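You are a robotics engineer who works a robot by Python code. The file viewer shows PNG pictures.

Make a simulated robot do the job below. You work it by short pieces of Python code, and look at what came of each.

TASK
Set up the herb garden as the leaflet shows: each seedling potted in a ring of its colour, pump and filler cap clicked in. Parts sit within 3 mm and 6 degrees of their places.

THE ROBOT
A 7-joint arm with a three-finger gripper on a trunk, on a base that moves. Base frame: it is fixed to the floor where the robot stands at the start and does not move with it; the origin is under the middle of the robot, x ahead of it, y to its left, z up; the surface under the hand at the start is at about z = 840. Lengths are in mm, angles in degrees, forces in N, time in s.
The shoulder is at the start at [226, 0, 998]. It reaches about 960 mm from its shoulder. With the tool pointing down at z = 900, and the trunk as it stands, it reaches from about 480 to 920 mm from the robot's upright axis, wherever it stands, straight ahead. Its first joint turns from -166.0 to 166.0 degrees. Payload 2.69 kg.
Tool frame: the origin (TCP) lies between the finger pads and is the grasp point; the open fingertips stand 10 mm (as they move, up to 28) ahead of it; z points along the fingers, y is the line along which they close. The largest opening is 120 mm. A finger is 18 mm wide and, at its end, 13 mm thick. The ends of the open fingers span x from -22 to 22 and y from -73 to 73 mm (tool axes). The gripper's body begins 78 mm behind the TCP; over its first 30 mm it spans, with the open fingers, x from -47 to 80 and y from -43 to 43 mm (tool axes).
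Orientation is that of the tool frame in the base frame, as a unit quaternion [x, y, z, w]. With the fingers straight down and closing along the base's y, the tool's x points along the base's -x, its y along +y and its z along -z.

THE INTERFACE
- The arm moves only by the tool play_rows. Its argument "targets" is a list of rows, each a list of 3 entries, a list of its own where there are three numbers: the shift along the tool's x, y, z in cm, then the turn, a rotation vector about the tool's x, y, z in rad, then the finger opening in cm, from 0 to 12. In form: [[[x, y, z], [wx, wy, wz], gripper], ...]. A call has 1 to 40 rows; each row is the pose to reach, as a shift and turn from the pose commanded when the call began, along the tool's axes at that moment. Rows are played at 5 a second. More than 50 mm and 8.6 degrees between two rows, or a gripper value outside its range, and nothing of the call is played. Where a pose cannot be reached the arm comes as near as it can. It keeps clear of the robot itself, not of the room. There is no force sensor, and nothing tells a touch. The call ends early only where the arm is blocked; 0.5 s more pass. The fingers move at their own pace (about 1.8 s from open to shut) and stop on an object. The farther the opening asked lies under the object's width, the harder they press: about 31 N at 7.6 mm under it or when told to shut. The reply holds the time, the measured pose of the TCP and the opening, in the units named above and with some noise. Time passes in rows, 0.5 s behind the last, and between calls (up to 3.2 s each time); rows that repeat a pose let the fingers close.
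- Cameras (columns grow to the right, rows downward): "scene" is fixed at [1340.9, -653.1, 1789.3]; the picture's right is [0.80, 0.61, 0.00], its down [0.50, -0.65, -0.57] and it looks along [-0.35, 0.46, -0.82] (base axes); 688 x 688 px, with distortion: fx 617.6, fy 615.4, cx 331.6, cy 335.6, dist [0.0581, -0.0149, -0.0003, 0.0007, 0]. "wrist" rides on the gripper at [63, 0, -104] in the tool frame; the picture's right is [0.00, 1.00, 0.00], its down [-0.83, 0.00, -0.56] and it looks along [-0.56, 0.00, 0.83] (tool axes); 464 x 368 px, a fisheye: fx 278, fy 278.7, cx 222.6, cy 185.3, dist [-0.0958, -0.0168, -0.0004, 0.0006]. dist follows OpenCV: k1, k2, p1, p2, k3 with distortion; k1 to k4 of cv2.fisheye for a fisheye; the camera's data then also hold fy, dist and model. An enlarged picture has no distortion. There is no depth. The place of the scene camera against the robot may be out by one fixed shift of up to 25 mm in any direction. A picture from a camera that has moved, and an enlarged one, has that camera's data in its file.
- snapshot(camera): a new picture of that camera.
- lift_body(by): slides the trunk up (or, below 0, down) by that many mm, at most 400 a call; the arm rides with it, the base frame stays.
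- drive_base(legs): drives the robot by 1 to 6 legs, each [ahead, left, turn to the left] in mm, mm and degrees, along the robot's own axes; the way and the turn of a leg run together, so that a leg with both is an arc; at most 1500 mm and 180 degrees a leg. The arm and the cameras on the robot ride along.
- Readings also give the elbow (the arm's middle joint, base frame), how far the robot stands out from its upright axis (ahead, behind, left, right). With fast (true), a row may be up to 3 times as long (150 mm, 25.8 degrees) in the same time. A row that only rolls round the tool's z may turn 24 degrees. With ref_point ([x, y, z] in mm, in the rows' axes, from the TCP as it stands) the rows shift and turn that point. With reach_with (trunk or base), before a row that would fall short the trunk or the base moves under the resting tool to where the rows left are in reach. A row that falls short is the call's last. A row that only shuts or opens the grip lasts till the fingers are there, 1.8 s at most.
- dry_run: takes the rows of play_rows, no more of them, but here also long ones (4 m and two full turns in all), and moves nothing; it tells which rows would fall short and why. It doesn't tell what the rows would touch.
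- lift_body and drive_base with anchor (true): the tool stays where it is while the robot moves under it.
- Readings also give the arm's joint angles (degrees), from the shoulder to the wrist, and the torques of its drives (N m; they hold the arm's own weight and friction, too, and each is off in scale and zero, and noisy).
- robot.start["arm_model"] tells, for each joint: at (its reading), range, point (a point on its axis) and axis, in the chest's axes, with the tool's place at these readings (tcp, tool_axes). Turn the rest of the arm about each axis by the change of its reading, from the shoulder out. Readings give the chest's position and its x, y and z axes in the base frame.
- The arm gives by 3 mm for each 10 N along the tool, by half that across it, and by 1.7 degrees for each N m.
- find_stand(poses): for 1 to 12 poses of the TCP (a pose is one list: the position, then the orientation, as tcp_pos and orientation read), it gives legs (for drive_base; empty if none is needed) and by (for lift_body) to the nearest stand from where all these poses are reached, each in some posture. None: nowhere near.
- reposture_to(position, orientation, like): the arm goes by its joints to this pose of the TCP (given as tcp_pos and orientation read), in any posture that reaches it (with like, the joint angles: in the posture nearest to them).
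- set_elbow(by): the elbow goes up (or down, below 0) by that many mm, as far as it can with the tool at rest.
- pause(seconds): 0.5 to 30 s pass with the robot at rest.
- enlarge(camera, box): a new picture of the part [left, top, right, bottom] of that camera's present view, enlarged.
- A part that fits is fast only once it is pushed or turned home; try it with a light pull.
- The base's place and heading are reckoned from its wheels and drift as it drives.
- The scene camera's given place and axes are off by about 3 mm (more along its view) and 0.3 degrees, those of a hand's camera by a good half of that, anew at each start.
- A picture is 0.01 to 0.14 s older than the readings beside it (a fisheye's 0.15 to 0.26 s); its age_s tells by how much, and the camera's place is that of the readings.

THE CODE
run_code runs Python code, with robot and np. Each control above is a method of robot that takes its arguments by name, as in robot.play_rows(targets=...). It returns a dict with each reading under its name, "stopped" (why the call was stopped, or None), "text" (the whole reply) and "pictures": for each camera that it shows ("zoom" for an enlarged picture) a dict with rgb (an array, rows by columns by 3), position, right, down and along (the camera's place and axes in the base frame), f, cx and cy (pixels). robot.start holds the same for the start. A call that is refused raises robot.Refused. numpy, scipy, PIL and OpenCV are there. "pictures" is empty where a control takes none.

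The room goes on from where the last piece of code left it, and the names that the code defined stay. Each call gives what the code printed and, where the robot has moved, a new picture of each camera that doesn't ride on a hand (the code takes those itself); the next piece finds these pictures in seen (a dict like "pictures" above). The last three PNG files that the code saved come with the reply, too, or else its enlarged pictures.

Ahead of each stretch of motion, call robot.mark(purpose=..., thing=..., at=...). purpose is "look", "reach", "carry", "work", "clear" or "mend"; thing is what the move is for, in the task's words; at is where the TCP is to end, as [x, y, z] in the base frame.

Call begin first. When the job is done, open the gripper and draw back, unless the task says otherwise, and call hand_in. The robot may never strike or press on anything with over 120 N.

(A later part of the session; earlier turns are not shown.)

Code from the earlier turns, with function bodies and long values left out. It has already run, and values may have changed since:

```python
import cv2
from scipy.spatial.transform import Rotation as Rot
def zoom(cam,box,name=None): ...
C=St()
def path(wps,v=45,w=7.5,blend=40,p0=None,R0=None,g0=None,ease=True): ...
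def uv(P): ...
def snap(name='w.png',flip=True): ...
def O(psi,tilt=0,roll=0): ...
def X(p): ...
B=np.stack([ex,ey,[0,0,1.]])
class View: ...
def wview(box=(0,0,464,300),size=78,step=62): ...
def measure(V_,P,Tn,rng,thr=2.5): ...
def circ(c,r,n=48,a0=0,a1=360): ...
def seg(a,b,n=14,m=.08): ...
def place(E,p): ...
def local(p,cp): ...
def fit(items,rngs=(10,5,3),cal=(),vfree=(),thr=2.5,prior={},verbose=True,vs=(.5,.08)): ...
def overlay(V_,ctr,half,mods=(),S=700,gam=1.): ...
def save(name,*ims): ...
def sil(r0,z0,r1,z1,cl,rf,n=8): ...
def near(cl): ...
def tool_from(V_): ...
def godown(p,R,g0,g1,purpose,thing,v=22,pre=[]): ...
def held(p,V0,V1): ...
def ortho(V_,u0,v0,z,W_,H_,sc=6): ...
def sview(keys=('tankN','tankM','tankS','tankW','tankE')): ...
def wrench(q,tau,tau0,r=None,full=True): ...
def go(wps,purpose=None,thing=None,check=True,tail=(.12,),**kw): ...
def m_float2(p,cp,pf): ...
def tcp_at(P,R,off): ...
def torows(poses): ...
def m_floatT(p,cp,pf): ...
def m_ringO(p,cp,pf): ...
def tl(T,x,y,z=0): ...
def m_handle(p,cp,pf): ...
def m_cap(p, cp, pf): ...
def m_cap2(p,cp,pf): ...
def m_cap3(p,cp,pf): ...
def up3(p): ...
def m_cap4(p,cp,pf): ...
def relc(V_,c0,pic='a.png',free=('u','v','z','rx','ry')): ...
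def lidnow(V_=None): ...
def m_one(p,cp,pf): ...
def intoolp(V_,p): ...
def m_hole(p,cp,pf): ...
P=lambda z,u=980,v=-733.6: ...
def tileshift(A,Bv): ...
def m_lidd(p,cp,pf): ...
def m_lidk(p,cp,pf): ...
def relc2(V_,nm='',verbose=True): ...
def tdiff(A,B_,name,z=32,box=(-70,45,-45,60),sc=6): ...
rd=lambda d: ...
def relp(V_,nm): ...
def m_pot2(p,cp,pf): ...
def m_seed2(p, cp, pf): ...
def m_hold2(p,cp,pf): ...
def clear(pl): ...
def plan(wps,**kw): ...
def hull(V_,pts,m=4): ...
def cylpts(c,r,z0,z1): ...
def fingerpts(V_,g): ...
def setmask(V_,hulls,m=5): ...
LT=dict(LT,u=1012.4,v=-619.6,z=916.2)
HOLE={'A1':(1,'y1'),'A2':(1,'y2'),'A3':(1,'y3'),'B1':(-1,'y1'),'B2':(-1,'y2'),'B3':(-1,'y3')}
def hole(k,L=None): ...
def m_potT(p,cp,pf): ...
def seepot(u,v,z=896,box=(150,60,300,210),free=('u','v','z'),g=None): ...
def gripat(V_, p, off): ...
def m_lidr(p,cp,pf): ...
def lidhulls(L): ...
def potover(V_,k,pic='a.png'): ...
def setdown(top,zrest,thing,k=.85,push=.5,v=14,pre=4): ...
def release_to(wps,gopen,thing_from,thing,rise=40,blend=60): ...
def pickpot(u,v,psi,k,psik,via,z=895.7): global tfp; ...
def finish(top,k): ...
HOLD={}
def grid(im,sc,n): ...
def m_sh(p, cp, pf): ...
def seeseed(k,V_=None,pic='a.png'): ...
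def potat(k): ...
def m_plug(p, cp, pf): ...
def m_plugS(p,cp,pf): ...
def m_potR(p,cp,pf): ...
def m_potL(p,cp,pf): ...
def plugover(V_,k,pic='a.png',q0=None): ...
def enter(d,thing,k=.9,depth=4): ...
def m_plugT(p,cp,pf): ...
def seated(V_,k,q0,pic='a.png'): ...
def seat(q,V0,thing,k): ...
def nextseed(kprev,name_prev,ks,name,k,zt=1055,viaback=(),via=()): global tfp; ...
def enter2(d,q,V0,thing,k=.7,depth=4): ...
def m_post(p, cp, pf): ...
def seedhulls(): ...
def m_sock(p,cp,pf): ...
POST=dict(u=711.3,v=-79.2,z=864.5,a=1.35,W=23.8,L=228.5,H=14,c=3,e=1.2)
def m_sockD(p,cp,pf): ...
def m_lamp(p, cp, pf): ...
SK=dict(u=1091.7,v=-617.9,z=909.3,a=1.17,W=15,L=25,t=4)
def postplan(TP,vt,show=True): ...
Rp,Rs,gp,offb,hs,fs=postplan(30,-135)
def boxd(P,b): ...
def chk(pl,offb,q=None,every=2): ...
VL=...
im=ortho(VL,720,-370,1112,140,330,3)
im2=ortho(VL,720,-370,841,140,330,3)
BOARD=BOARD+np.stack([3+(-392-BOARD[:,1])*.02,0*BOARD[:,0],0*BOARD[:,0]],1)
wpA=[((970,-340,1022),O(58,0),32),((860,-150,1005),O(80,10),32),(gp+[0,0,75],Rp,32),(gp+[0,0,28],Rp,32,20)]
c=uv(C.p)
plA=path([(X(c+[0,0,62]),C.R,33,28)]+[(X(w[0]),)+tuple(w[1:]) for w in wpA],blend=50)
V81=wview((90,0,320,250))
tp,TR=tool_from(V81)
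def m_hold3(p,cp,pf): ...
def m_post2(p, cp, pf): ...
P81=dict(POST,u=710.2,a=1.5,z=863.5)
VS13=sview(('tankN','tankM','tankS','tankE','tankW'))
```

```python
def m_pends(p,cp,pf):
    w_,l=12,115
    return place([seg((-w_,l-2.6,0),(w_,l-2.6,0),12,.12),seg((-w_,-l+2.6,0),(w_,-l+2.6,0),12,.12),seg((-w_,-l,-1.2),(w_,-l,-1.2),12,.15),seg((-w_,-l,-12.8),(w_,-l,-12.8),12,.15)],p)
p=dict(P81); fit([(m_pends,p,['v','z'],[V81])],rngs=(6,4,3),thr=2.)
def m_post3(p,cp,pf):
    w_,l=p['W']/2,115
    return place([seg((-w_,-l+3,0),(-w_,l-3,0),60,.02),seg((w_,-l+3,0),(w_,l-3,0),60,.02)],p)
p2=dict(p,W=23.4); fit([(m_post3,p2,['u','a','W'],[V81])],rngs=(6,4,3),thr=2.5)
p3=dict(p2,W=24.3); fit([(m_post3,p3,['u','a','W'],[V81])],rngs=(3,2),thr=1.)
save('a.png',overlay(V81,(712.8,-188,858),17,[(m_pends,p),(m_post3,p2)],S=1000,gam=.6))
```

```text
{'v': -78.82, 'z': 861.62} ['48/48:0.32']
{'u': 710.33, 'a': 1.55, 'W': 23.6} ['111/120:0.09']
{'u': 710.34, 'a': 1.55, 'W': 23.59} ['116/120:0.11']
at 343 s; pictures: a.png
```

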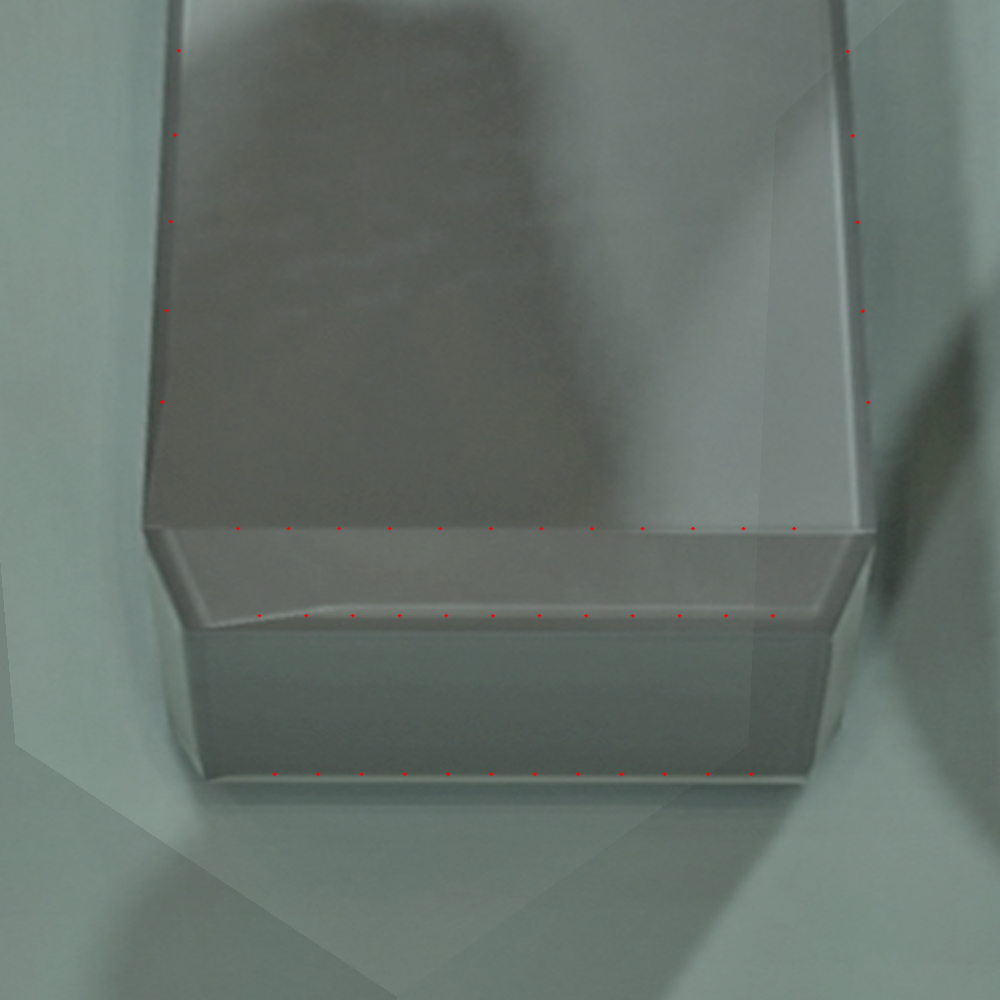

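```python
c=uv(C.p); Rp=O(91.5,30); t0=C.last['joint torques']
r=godown((c[0],c[1],883.0),Rp,33,12,'reach','post',v=12); print(wrench(r['joint angles'],r['joint torques'],t0))
V82=wview((150,0,300,280)); tp,TR=tool_from(V82); print(tp); setmask(V82,fingerpts(V82,24),1)
p82=dict(p,u=710.33,a=1.55,W=23.6); fit([(m_pends,p82,['v','z'],[V82])],rngs=(14,8,5,3),thr=2.); fit([(m_post3,p82,['u','a'],[V82])],rngs=(14,8,5,3),thr=2.)
save('a.png',overlay(V82,tp+TR@np.array([0,0,25.]),32,[(m_post3,p82)],S=800,gam=.6)); snap()
```

```text
t 344.4 uv [ 711.1 -149.1  885.5] err [-1.6 -0.1  2.5] rot [-0.05, 0.36, 0.13] open 24.2 elbow [ 984.7  -34.7 1124.4] chest z 1033.1
   q [34.5, 105.9, -100.5, 81.0, -94.4, 103.4, -46.8] tau [0.5, 19.82, 7.23, -2.09, -0.02, 0.54, -0.02]
('force by the hand', [2.5, 0.2, -3.9], '6d', [2.61, 0.83, -3.43, -0.27, -0.01, 0.07])
[ 711.2 -149.6  885.1]
{'v': -79.22, 'z': 863.6} ['26/48:0.05']
{'u': 709.89, 'a': 1.18} ['98/120:0.54']
at 344 s; pictures: scene, a.png, w.png
```

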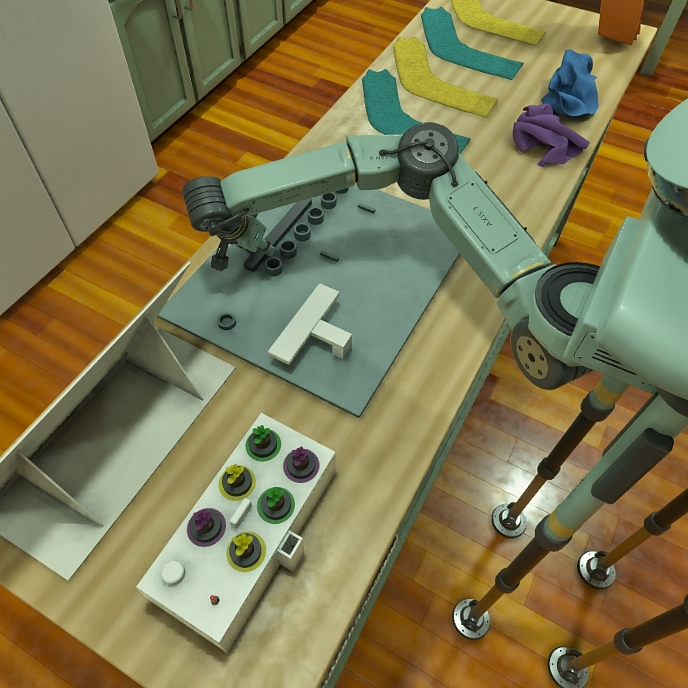

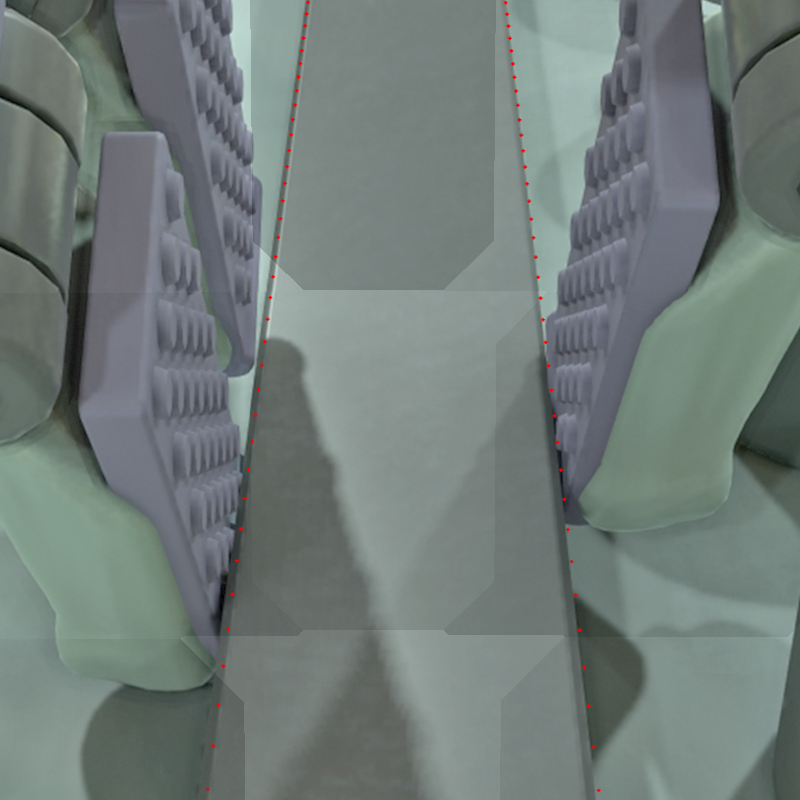

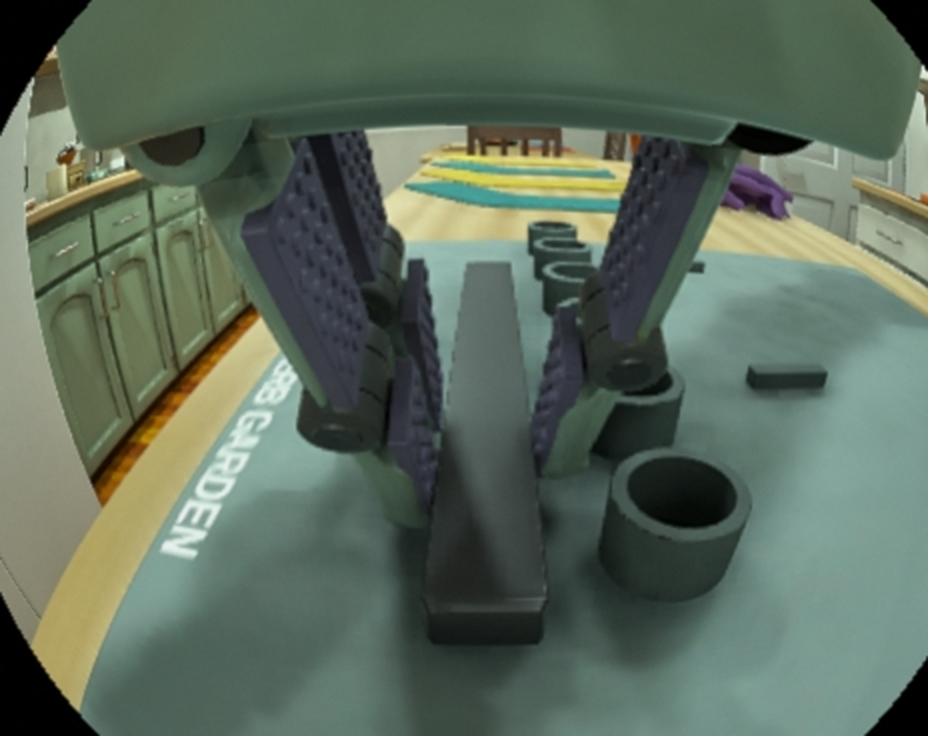

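```python
c=uv(C.p)
go([((c[0]-.5,c[1],c[2]+22),Rp,12,10)],'carry','post',tail=(.3,))
V83=wview((150,0,300,280)); tp,TR=tool_from(V83); setmask(V83,fingerpts(V83,24),1)
def m_post4(p,cp,pf):
    w_,l=p['W']/2,115
    return place([seg((-w_,-l+3,0),(-w_,l-3,0),60,.02),seg((w_,-l+3,0),(w_,l-3,0),60,.02),seg((-w_,l-2.6,0),(w_,l-2.6,0),12,.12),seg((-w_,-l+2.6,0),(w_,-l+2.6,0),12,.12),seg((-w_,-l,-1.2),(w_,-l,-1.2),12,.15),seg((-w_,-l,-12.8),(w_,-l,-12.8),12,.15)],p)
p83=held(dict(p82,rx=0,ry=0),V82,V83)
save('a.png',overlay(V83,tp+TR@np.array([0,0,25.]),75,[(m_post4,p83)],S=900,gam=.6))
tdiff(V82,V83,'b.png',z=30,box=(-100,60,-30,30),sc=5)
```

```text
t 345.7 uv [ 712.  -149.5  905.3] err [-0.2 -0.5  0.3] rot [-0.07, 0.0, 0.2] open 24.2 elbow [ 988.6  -35.  1137.1] chest z 1033.0
   q [34.6, 107.5, -99.3, 80.4, -93.1, 104.7, -48.1] tau [0.28, 22.76, 8.69, -3.38, -0.86, 0.7, -0.04]
at 346 s; pictures: scene, a.png, b.png
```

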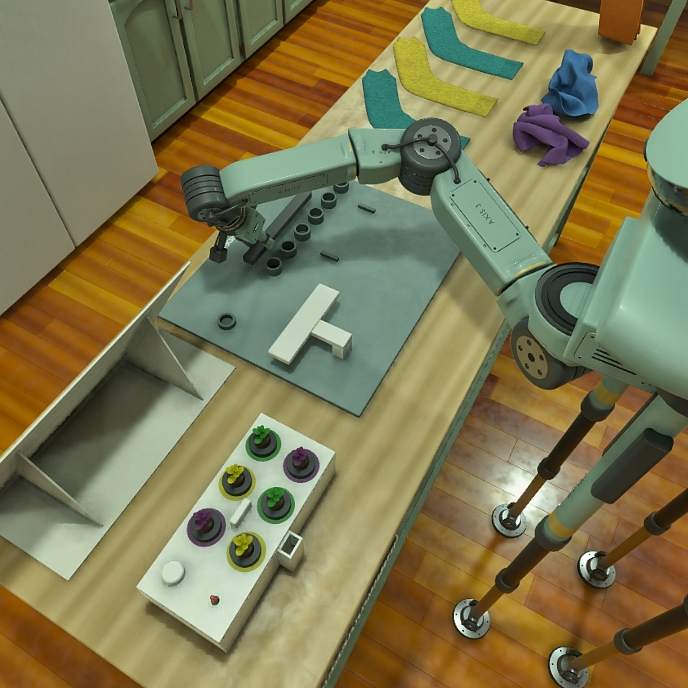

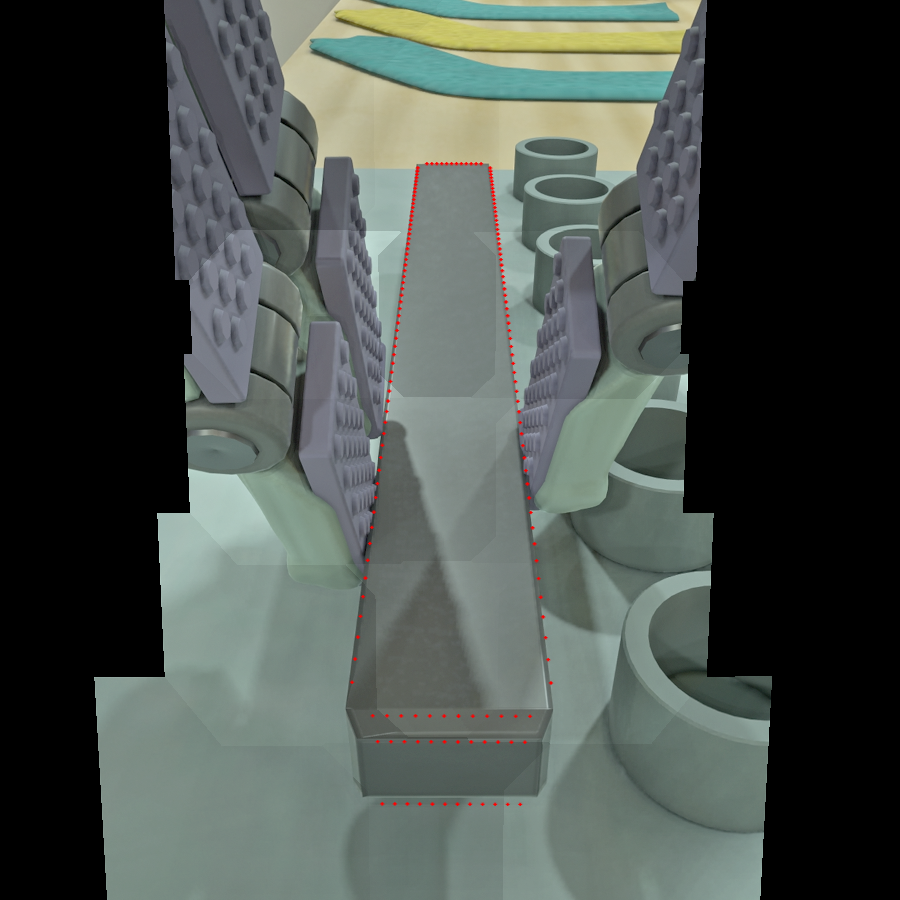

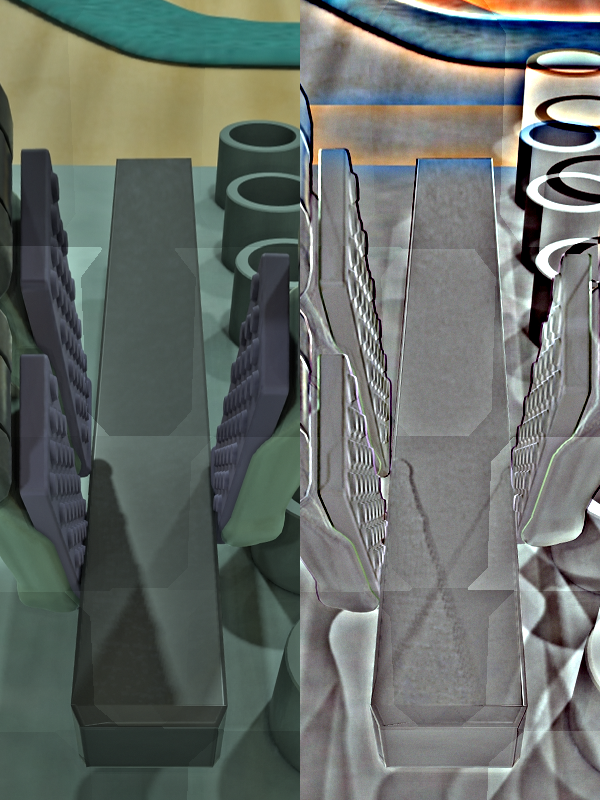

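```python
p83=dict(held(dict(p82,rx=0,ry=0,v=-78.6),V82,V83),ry=0); p83['W']=23.8
fit([(m_post4,p83,['u','v','z','a'],[V83])],rngs=(14,8,5,3),thr=2.)
pp=dict(p83); fit([(m_post4,pp,['u','v','z','a','rx','ry','W'],[V83])],rngs=(5,3),thr=2.)
def inhand(p,V_):
    tp,TR=tool_from(V_); Rq=Rot.from_euler('xyz',[p['rx'],p['ry'],p['a']],degrees=True).as_matrix()
    return TR.T@(tl(p,0,115,-7)-tp),TR.T@Rq
for q_ in (p83,pp):
    o,M=inhand(q_,V83); print(o.round(2).tolist(),'axis',M[:,1].round(4).tolist(),'width axis',M[:,0].round(4).tolist())
s=dict(SK,z=910.8); fit([(m_sock,s,['u','v'],[VS13])],rngs=(12,6,4,3))
Ls2=dict(LT,z=917.5,full=list(HOLE.values())); setmask(VS13,lidhulls(Ls2),1); fit([(m_lidr,Ls2,['u','v','z','a','rx','ry'],[VS13])],rngs=(10,5,3)); VS13.mask=None
print('socket in lid frame',local(Ls2,tl(s,0,0,0)).round(2), 'tank angle',Ls2['a'])
save('a.png',overlay(V83,tp+TR@np.array([0,0,25.]),75,[(m_post4,p83)],S=900,gam=.6))
```

```text
{'u': 709.76, 'v': -78.03, 'z': 884.29, 'a': 1.39} ['143/168:0.26']
{'u': 709.73, 'v': -77.26, 'z': 883.42, 'a': 1.39, 'rx': -0.14, 'ry': -0.52, 'W': 24.1} ['142/168:0.14']
[-146.9, -1.56, 117.87] axis [-0.8647, -0.0089, 0.5022] width axis [0.0088, -1.0, -0.0025]
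[-147.21, -1.61, 118.88] axis [-0.8654, -0.0088, 0.501] width axis [0.0043, -0.9999, -0.0103]
{'u': 1092.38, 'v': -617.93} ['90/90:0.24']
{'u': 1012.9, 'v': -618.8, 'z': 917.74, 'a': 181.22, 'rx': 0.28, 'ry': -0.04} ['326/428:0.34']
socket in lid frame [-79.5   0.8  -6.9] tank angle 181.2217049146332
at 346 s; pictures: a.png
```

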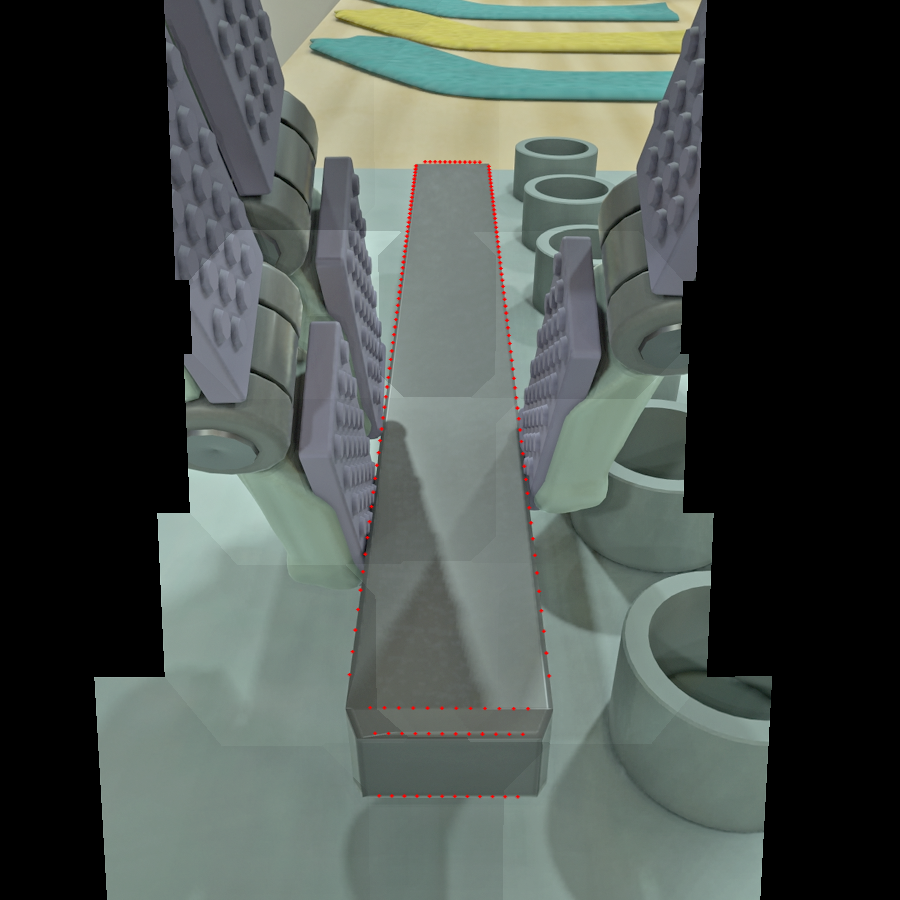

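```python
offb,Mh=inhand(pp,V83); Mh=Rot.from_matrix([Mh,inhand(p83,V83)[1]]).mean().as_matrix()
a_=np.radians(1.2); Tg=np.array([[-np.sin(a_),np.cos(a_),0],[0,0,-1],[-np.cos(a_),-np.sin(a_),0]]).T
Rs=Rot.from_matrix(B.T@Tg@Mh.T); print(np.degrees((Rs*O(181.2,-60).inv()).as_rotvec()))
SK=dict(SK,u=1091.7,v=-617.7,z=909.3,a=1.2)
hs=tcp_at((SK['u'],SK['v']+.8,SK['z']+7),Rs,offb); print(hs)
c=uv(C.p)
wpB=[(c+[0,0,50],Rp,12,25),((860,-190,1075),O(115,-2),12),((1065,-365,1140),O(167,-50),12),(hs+[14,70,36],Rs,12),(hs+[0,0,28],Rs,12,25),(hs,Rs,12,12)]
plB=path([(X(w[0]),)+tuple(w[1:]) for w in wpB],blend=40); q=chk(plB,offb)
print(len(plB),robot.dry_run(targets=torows(plB+[(X(hs-[0,0,55]),Rs,12)]))['text'])
```

```text
[-0.5  0.  -0.1]
[1062.7 -617.4 1103.3]
[ 712. -149.  917.] [ 35. 108. -99.  80. -92. 106. -48.] 0.0 leaflet 78 bottom [709.  38. 888.] obs [153, 357, 391, 26, 38]
[ 727. -153.  966.] [ 38. 112. -94.  82. -88. 108. -51.] 0.0 leaflet 81 bottom [717.  32. 927.] obs [143, 344, 376, 59, 77]
[ 781. -168. 1011.] [ 48. 113. -81.  92. -78. 108. -56.] 0.0 leaflet 74 bottom [748.   2. 935.] obs [120, 302, 326, 64, 85]
[ 836. -184. 1055.] [ 55. 111. -69.  97. -68. 109. -60.] 0.0 leaflet 121 bottom [784. -39. 945.] obs [118, 284, 295, 75, 95]
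[ 884. -211. 1083.] [ 55. 109. -62.  99. -57. 111. -63.] 0.0 leaflet 146 bottom [823. -95. 946.] obs [95, 273, 272, 91, 96]
[ 928. -248. 1096.] [ 52. 107. -60.  99. -47. 113. -64.] 0.0 leaflet 145 bottom [ 869. -160.  939.] obs [46, 261, 253, 119, 89]
[ 971. -285. 1110.] [ 48. 104. -58. 100. -36. 113. -64.] 0.0 leaflet 148 bottom [ 923. -225.  937.] obs [41, 229, 234, 169, 87]
[1014. -322. 1124.] [ 42. 102. -58. 101. -27. 112. -65.] 0.0 leaflet 157 bottom [ 983. -290.  940.] obs [44, 178, 194, 246, 90]
[1054. -360. 1136.] [ 35.  99. -58. 102. -20. 108. -66.] 0.0 leaflet 153 bottom [1046. -354.  947.] obs [79, 118, 141, 331, 97]
[1070. -440. 1140.] [ 21. 100. -62.  96. -19. 106. -68.] 0.0 leaflet 132 bottom [1080. -439.  951.] obs [137, 45, 60, 407, 136]
[1075. -527. 1139.] [  5. 100. -66.  83. -20. 107. -72.] 0.0 leaflet 113 bottom [1101. -527.  952.] obs [213, 39, 36, 481, 208]
[1069. -585. 1135.] [ -5. 100. -69.  71. -22. 110. -75.] 0.0 leaflet 101 bottom [1098. -584.  948.] obs [259, 35, 33, 521, 257]
[1063. -617. 1121.] [-10. 100. -71.  64. -24. 111. -77.] 0.0 leaflet 86 bottom [1092. -617.  934.] obs [284, 19, 27, 541, 281]
[1063. -617. 1103.] [-10.  98. -72.  66. -25. 110. -78.] 0.0 leaflet 70 bottom [1092. -617.  916.] obs [282, 9, 27, 539, 277]
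27 every row is in reach
at 346 s; pictures: scene
```

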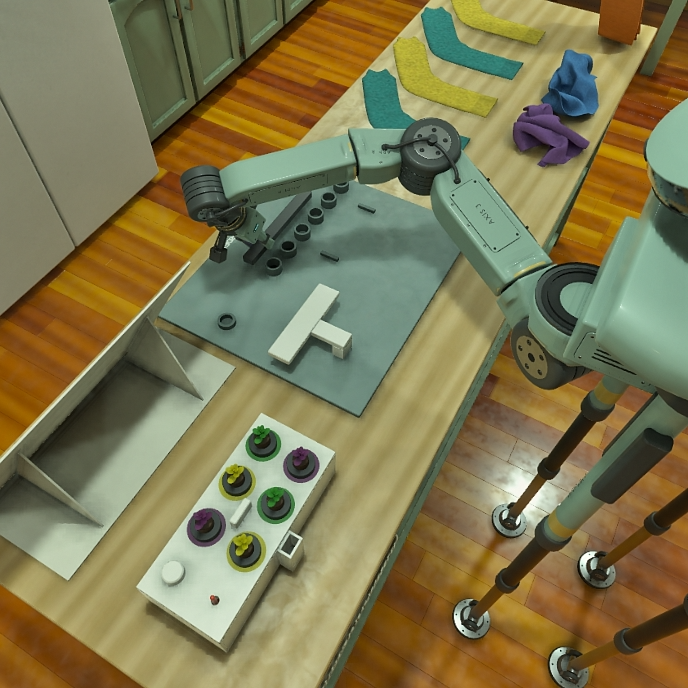

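```python
go(wpB,'carry','post',blend=40); tfp=C.last['joint torques']
V84=wview((150,0,300,300)); tp,TR=tool_from(V84); setmask(V84,fingerpts(V84,24),1)
VS14=View([zoom('scene',b) for b in ([230,480,345,595],[210,400,325,515],[150,470,265,585],[230,430,345,545])],'scene')
p84=held(pp,V83,V84)
i1=overlay(V84,(1091.7,-617.7,912),28,[(m_post4,p84),(m_sock,SK)],S=800,gam=.7); i2=overlay(VS14,(1091.7,-617.7,925),45,[(m_sock,s)],S=800,gam=.8)
save('a.png',i1,i2); snap(); print(tp,rd(p84))
```

```text
t 351.6 uv [1063.  -617.3 1103.8] err [0.3 0.1 0.5] rot [0.25, 0.0, -0.05] open 24.2 elbow [ 962.8 -290.5 1109.3] chest z 1034.4
   q [-9.0, 100.5, -75.0, 65.6, -22.8, 109.2, -80.4] tau [-0.05, 22.04, 8.96, -0.96, 1.47, -0.37, -0.01]
[1063.7 -616.6 1103.8] {'u': 1085.8, 'v': -616.3, 'z': 1031.81, 'a': 91.63, 'W': 24.1, 'L': 229.66, 'H': 13.77, 'c': 2.52, 'e': 1.2, 'rx': -90.0, 'ry': 0.09}
at 352 s; pictures: scene, a.png, w.png
```

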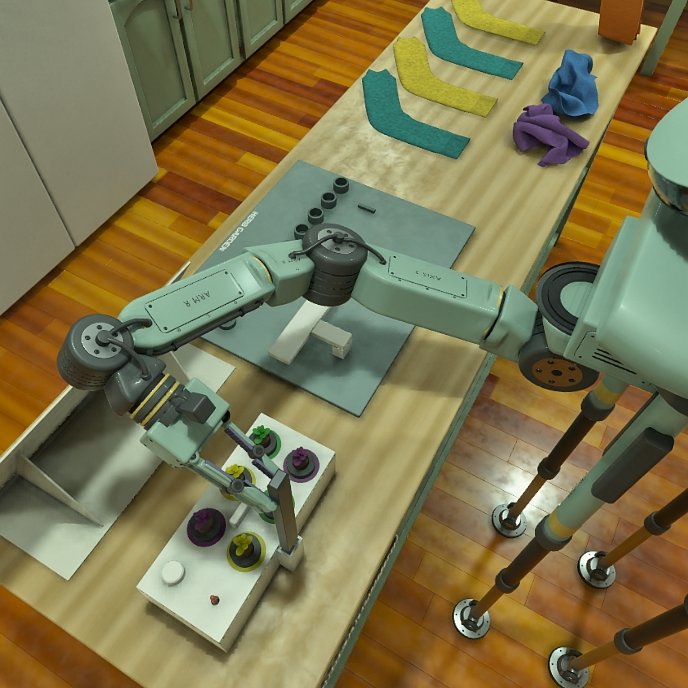

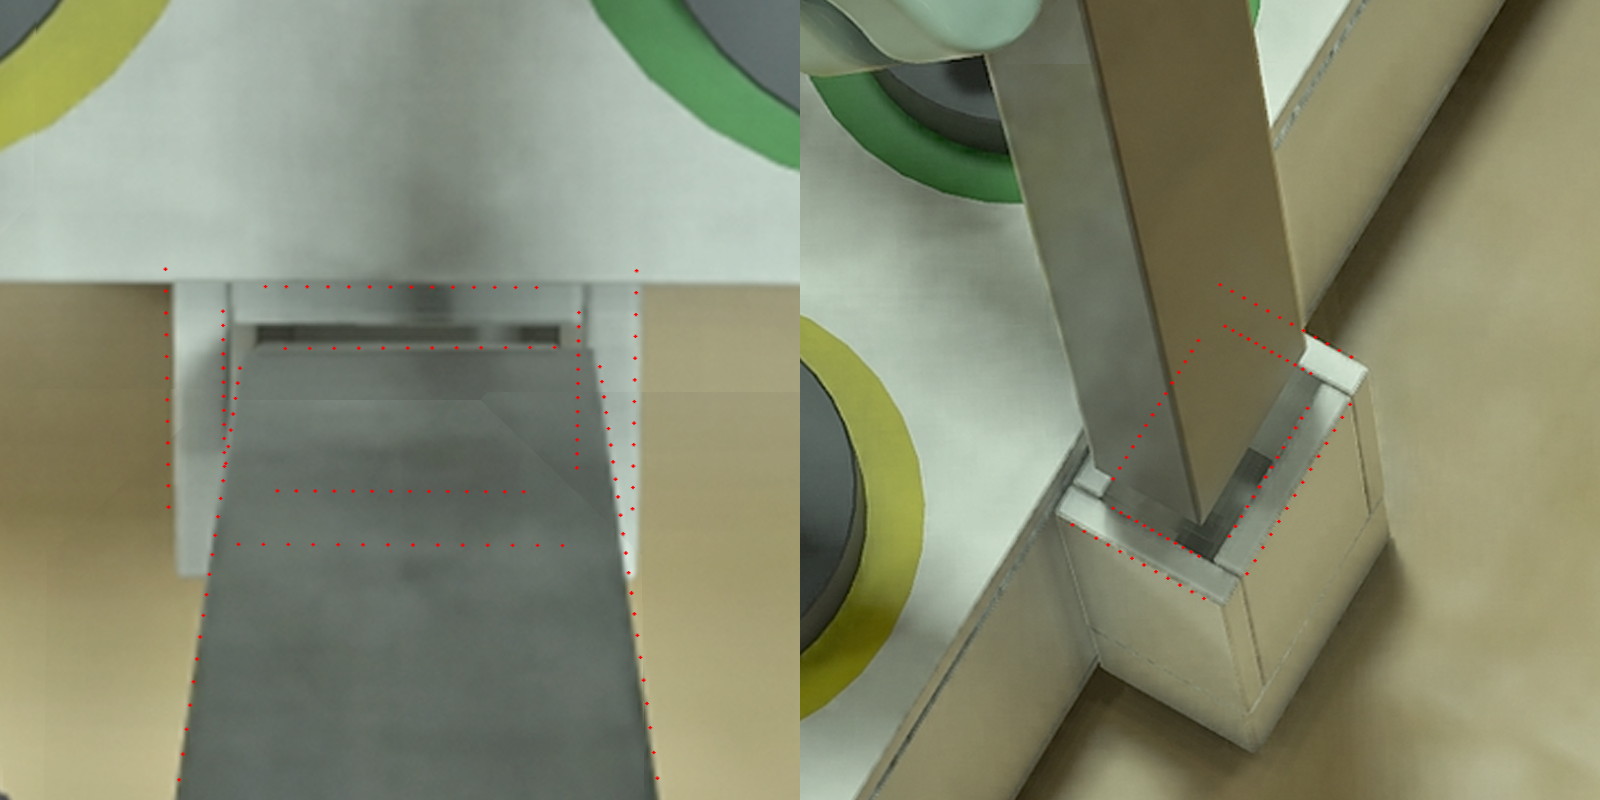

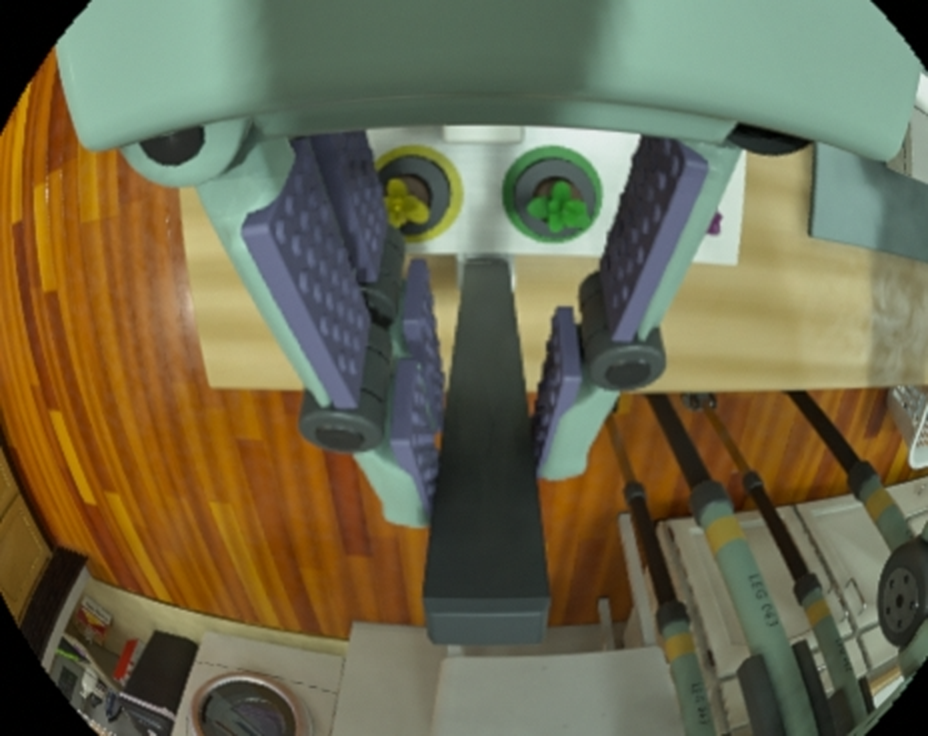

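```python
def m_sockW(p,cp,pf):
    E=[]
    for l in (12.5,16.5):
        for s_ in(-1,1): E.append(seg((-7,s_*l,0),(11,s_*l,0),24,.02))
    E+=[seg((-7.5,-10,0),(-7.5,10,0),20,.02),seg((11.5,-16.3,0),(11.5,16.3,0),80,.0)]
    return place(E,p)
def postpts(p): return [tl(p,x,y,z) for x in(-12,12) for y in(-115,113) for z in(0,-14)]
def m_upost(p,cp,pf):   # upright post seen by the scene camera; origin: middle of the bottom end
    E=[seg((x,y,3),(x,y,pf['top']),60,.01) for x,y in ((-6.8,-11.8),(6.8,11.8),(6.8,-11.8))]
    E+=[seg((7,-11,2.6),(7,11,2.6),14,.1),seg((-6,-12,2.6),(6,-12,2.6),10,.1)] if pf.get('bot',1) else []
    if pf['top']>220: E+=[seg((-5.8,-10.8,230),(-5.8,10.8,230),14,.1),seg((-5.8,10.8,230),(5.8,10.8,230),10,.1)]
    return place(E,p)
def postover(V_,p0,Vs=None):
    tp,TR=tool_from(V_); fh=fingerpts(V_,24); setmask(V_,fh,1); p=dict(p0)
    # keep the pose in the hand; only check it
    P_,T_=m_post4(p,None,p); M,nn,ok,F=measure(V_,P_,T_,5,2.); e=((V_.norm(P_)-M)*nn).sum(1)*F; ok&=V_.mask(V_.norm(P_))
    print('post residuals px: sides',np.median(e[:60][ok[:60]]).round(2),np.median(e[60:120][ok[60:120]]).round(2),'far end',np.median(e[120:132]).round(2),'near',np.median(e[132:144]).round(2))
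    setmask(V_,fh+[postpts(p)],1); L=dict(LT,full=list(HOLE.values()),u=1013.5,v=-618.3)
    sk=dict(SK,u=SK['u']+2); fit([(m_sockW,sk,['u','v'],[V_])],rngs=(16,10,6),thr=2,verbose=False)
    L['u']=sk['u']-79.5; L['v']=sk['v']-.9; m0=V_.mask; setmask(V_,fh+[postpts(p)]+lidhulls(L),3); fit([(m_lidr,L,['u','v','z','a'],[V_])],rngs=(12,8,5,3)); V_.mask=m0
    sk['z']=L['z']-6.9; sk['a']=L['a']-180; fit([(m_sockW,sk,['u','v'],[V_])],rngs=(6,4,3),thr=2)
    b=tl(p,0,115,-7); d=b-tl(sk,0,0,0); print('bottom over socket',d.round(2).tolist(),'yaw',round(p['a']-90-sk['a'],2),'socket in lid',local(L,tl(sk,0,0,0)).round(2).tolist())
    return d,sk
d,sk84=postover(V84,p84)
up=dict(u=1090,v=-617,z=918,a=1.3,rx=0,ry=0,top=227); VS14.mask=None
fit([(m_upost,up,['u','v','rx','ry'],[VS14])],rngs=(20,12,6),thr=2,verbose=True)
ss=dict(s); setmask(VS14,[[tl(up,x,y,z) for x in(-7,7) for y in(-12,12) for z in(1,230)]],.5); fit([(m_sock,ss,['u','v'],[VS14])],rngs=(6,4,3)); VS14.mask=None
i1=overlay(V84,(1092.7,-617.7,912),28,[(m_post4,p84),(m_sockW,sk84)],S=800,gam=.7); i2=overlay(VS14,(1091.7,-617.7,1010),90,[(m_sock,ss),(m_upost,up)],S=800,gam=.8)
save('a.png',i1,i2)
```

```text
post residuals px: sides 0.83 1.14 far end 2.47 near 0.51
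{'u': 1014.01, 'v': -617.93, 'z': 916.98, 'a': 181.1} ['55/428:0.32']
{'u': 1094.08, 'v': -617.31} ['85/196:0.31']
bottom over socket [-1.28, 1.04, 6.72] yaw 0.53 socket in lid [-80.07, 0.92, -6.9]
{'u': 1091.49, 'v': -617.48, 'rx': 0.09, 'ry': 0.0} ['212/228:0.73']
{'u': 1092.4, 'v': -617.89} ['54/90:0.33']
at 352 s; pictures: a.png
```

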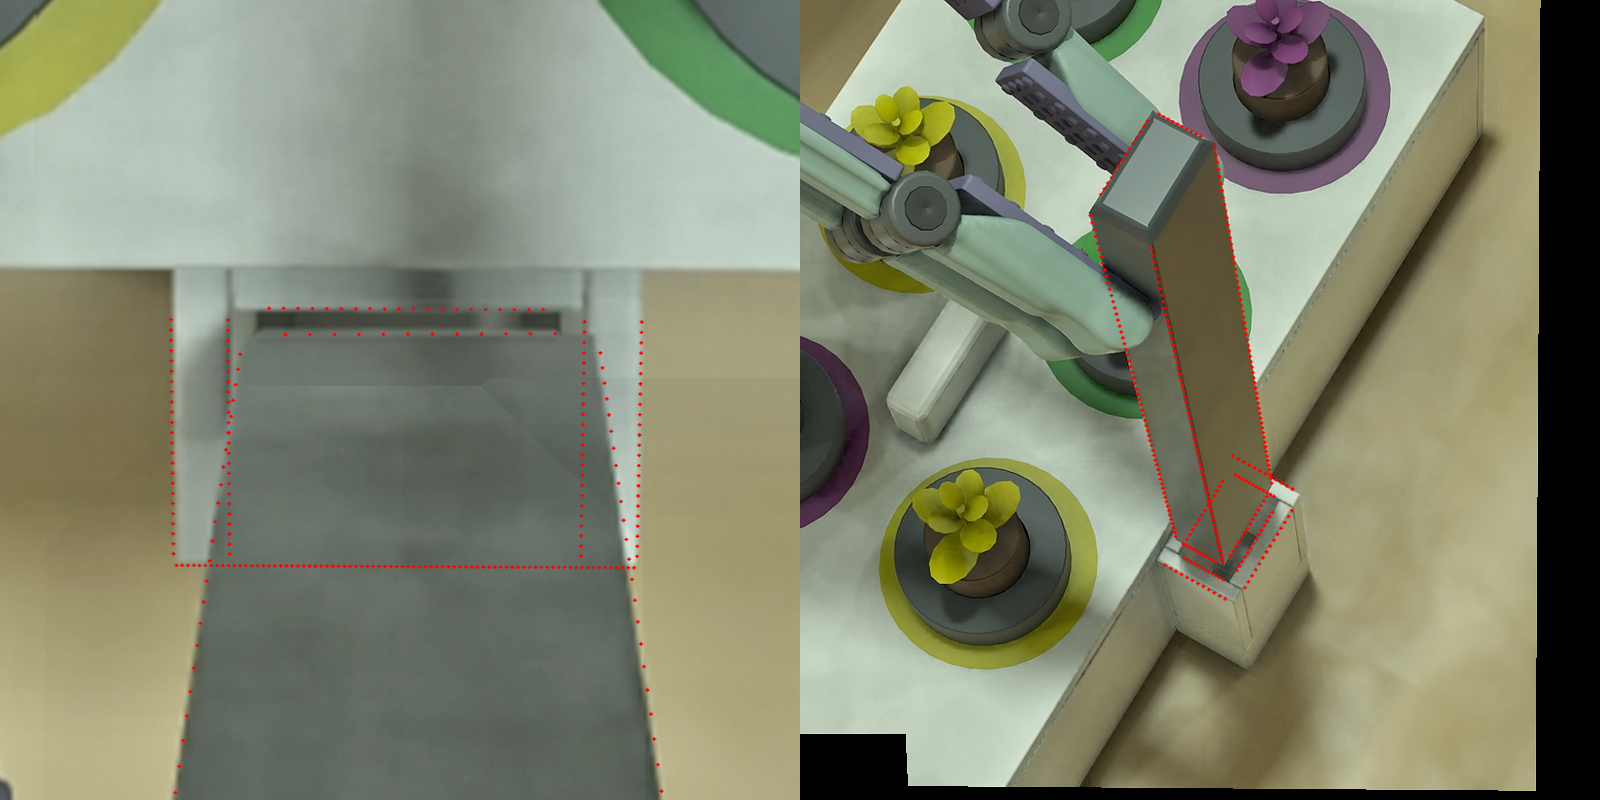

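```python
c=uv(C.p); t=c+[1.0,-.7,-12]
r=go([((t[0],t[1],c[2]-3),Rs,12,3),(t,Rs,12,4)],'carry','post',blend=1,tail=(.3,)); print(wrench(r['joint angles'],r['joint torques'],tfp))
V85=wview((150,0,300,300)); p85=held(pp,V83,V85); d,sk85=postover(V85,p85)
VS15=View([zoom('scene',b) for b in ([230,480,345,595],[230,430,345,545])],'scene')
i1=overlay(V85,(1092.7,-617.7,912),28,[(m_post4,p85)],S=800,gam=.7); i2=overlay(VS15,(1091.7,-617.7,910),35,S=800,gam=.8)
save('a.png',i1,i2)
```

```text
t 353.0 uv [1063.1 -618.7 1091.2] err [-0.6 -0.6 -0.1] rot [0.25, 0.0, -0.05] open 24.2 elbow [ 961.8 -292.7 1103.4] chest z 1034.4
   q [-8.7, 99.4, -75.4, 66.7, -23.7, 108.5, -80.9] tau [-0.23, 21.93, 8.9, -1.24, 1.57, -0.3, -0.01]
('force by the hand', [-0.1, 0.2, 0.3], '6d', [-1.46, -1.67, 0.55, 0.24, -0.15, 0.41])
post residuals px: sides 0.99 1.13 far end 0.49 near 0.64
{'u': 1012.91, 'v': -619.14, 'z': 915.28, 'a': 180.88} ['56/428:0.31']
{'u': 1092.71, 'v': -618.84} ['60/196:0.26']
bottom over socket [0.19, 0.05, -4.14] yaw 0.58 socket in lid [-79.79, 0.92, -6.9]
at 353 s; pictures: scene, a.png
```

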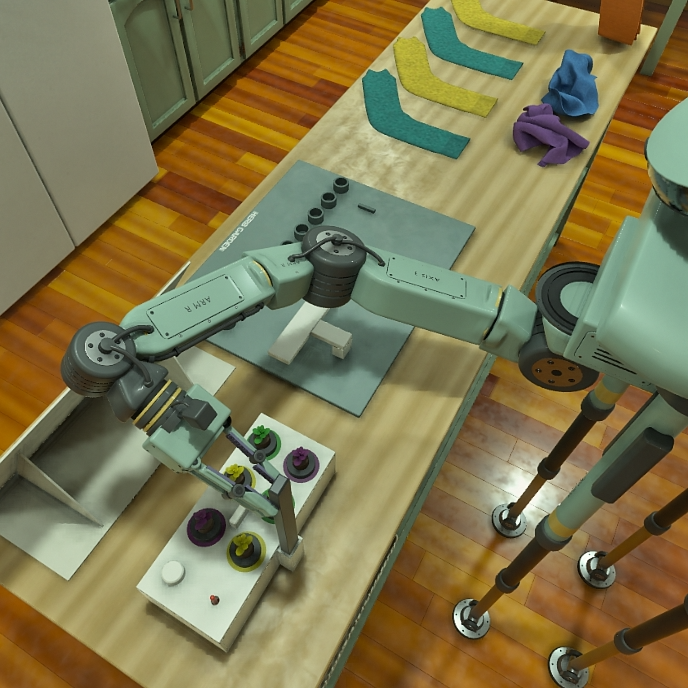

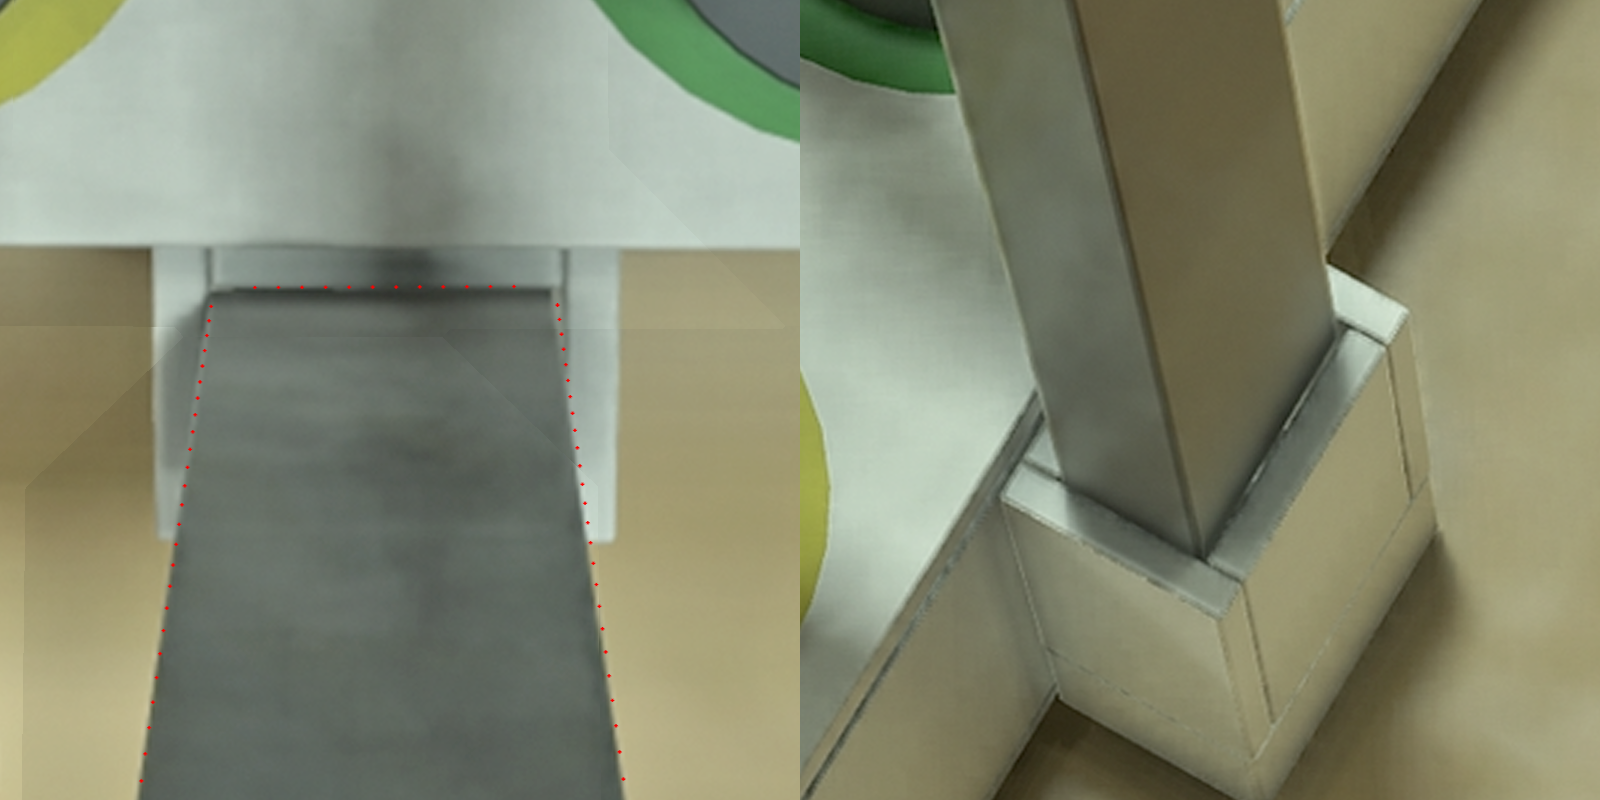

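```python
c=uv(C.p)
r=go([((c[0],c[1],1047.3),Rs,12,9)],'carry','post',tail=(.3,)); print(wrench(r['joint angles'],r['joint torques'],tfp))
VS16=View([zoom('scene',b) for b in ([230,480,345,595],[230,430,345,545])],'scene')
def m_uptop(p,cp,pf):   # seated post; origin: middle of the bottom end
    E=[seg((x,y,52),(x,y,226),60,.01) for x,y in ((-6.8,-11.8),(6.8,11.8),(6.8,-11.8))]
    E+=[seg((-7,-11,227.4),(-7,11,227.4),14,.1),seg((-6,12,227.4),(6,12,227.4),10,.1),seg((5.6,-10,230),(5.6,10,230),14,.1),seg((-5,-10.6,230),(5,-10.6,230),10,.1)]
    return place(E,p)
u16=dict(u=1092.4,v=-617.9,z=862.8,a=1.3,rx=0,ry=0); fit([(m_uptop,u16,['u','v','z','rx','ry'],[VS16])],rngs=(12,8,5,3),thr=2)
ss=dict(s); setmask(VS16,[[tl(u16,x,y,z) for x in(-7,7) for y in(-12,12) for z in(48,230)]],.5); fit([(m_sock,ss,['u','v'],[VS16])],rngs=(6,4,3)); VS16.mask=None
save('a.png',overlay(VS16,(1091.7,-617.7,985),75,[(m_sock,ss),(m_uptop,u16)],S=900,gam=.8))
```

```text
t 354.8 uv [1063.9 -618.7 1047.1] err [ 0.2 -0.6 -0.2] rot [0.35, -0.0, 0.0] open 24.2 elbow [ 953.6 -284.5 1078.3] chest z 1034.4
   q [-7.4, 95.5, -76.9, 70.2, -27.0, 106.1, -83.0] tau [0.54, 21.35, 9.43, -0.45, 1.55, -0.51, -0.12]
('force by the hand', [0.3, -0.1, 0.1], '6d', [2.89, 4.17, -1.56, -0.66, -0.08, -0.9])
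{'u': 1093.03, 'v': -619.14, 'z': 871.58, 'rx': 0.43, 'ry': 0.3} ['206/228:0.47']
{'u': 1092.44, 'v': -618.0} ['55/90:0.62']
at 355 s; pictures: scene, a.png
```

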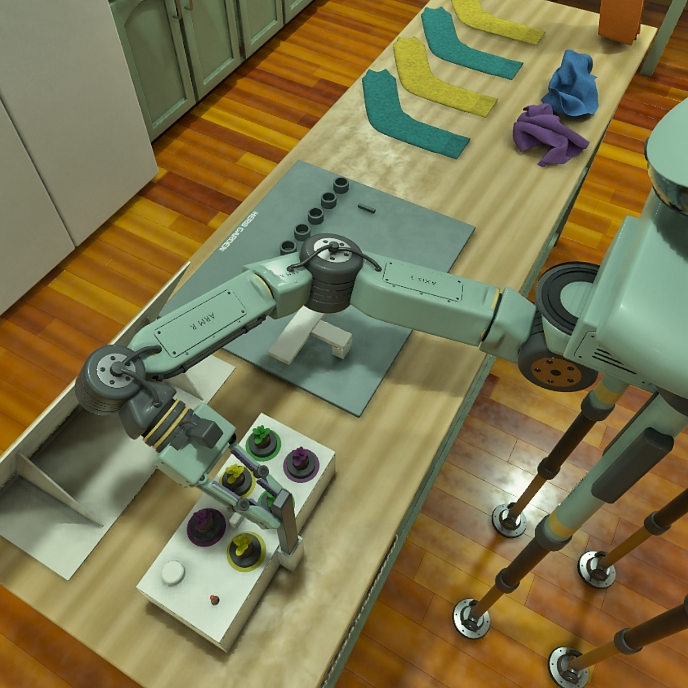

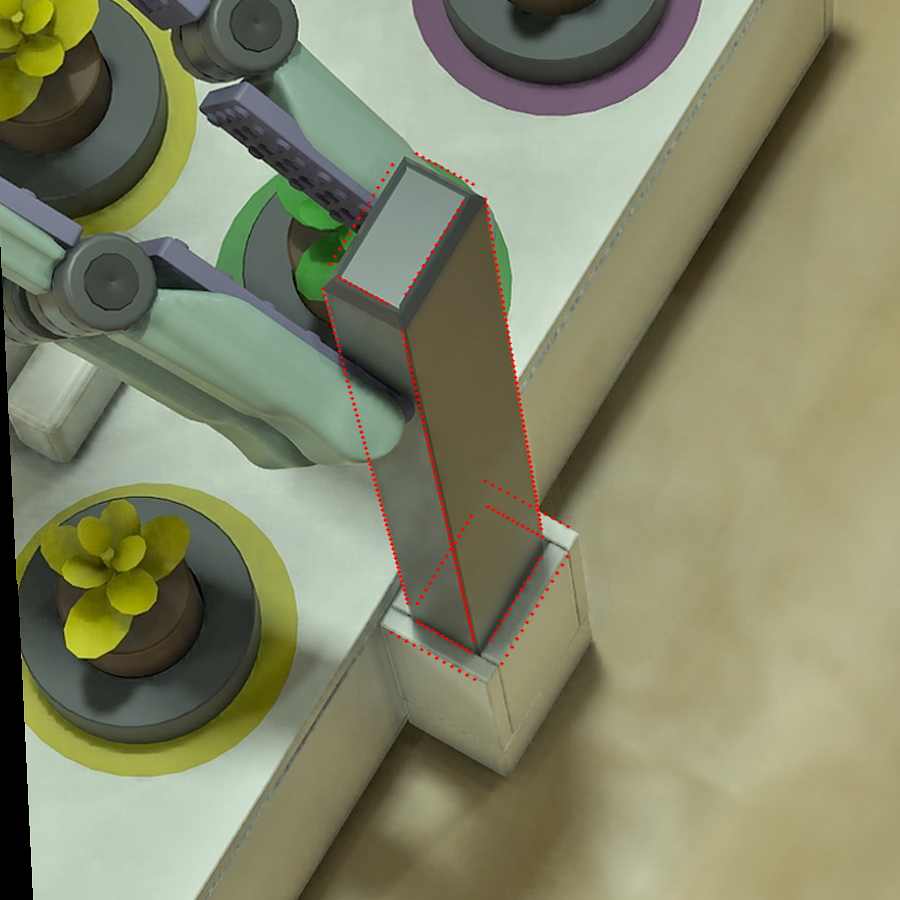

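```python
c=uv(C.p); t1=C.last['joint torques']
r=go([((c[0],c[1],1044.3),Rs,12,2)],'carry','post',tail=(.3,)); print(wrench(r['joint angles'],r['joint torques'],tfp),wrench(r['joint angles'],r['joint torques'],t1))
VS17=View([zoom('scene',b) for b in ([230,480,345,595],[230,430,345,545])],'scene')
a=overlay(VS16,(1091.7,-617.7,1060),40,S=700,gam=.8); b=overlay(VS17,(1091.7,-617.7,1060),40,S=700,gam=.8)
save('a.png',b,np.clip(128+3*(b.astype(int)-a),0,255).astype(np.uint8))
```

```text
t 355.7 uv [1064.7 -617.9 1046.6] err [1.  0.2 2.3] rot [0.14, -0.15, -0.11] open 24.2 elbow [ 952.2 -281.4 1073.9] chest z 1034.5
   q [-7.3, 95.3, -76.8, 70.3, -27.0, 106.1, -83.0] tau [-0.5, 19.97, 7.31, -0.32, 0.44, -0.04, -0.06]
('force by the hand', [1.1, 0.7, -5.8], '6d', [0.74, 0.3, -5.72, 0.01, 0.0, 0.12]) ('force by the hand', [0.8, 0.9, -5.9], '6d', [-2.16, -3.87, -4.17, 0.66, 0.08, 1.03])
at 356 s; pictures: scene, a.png
```

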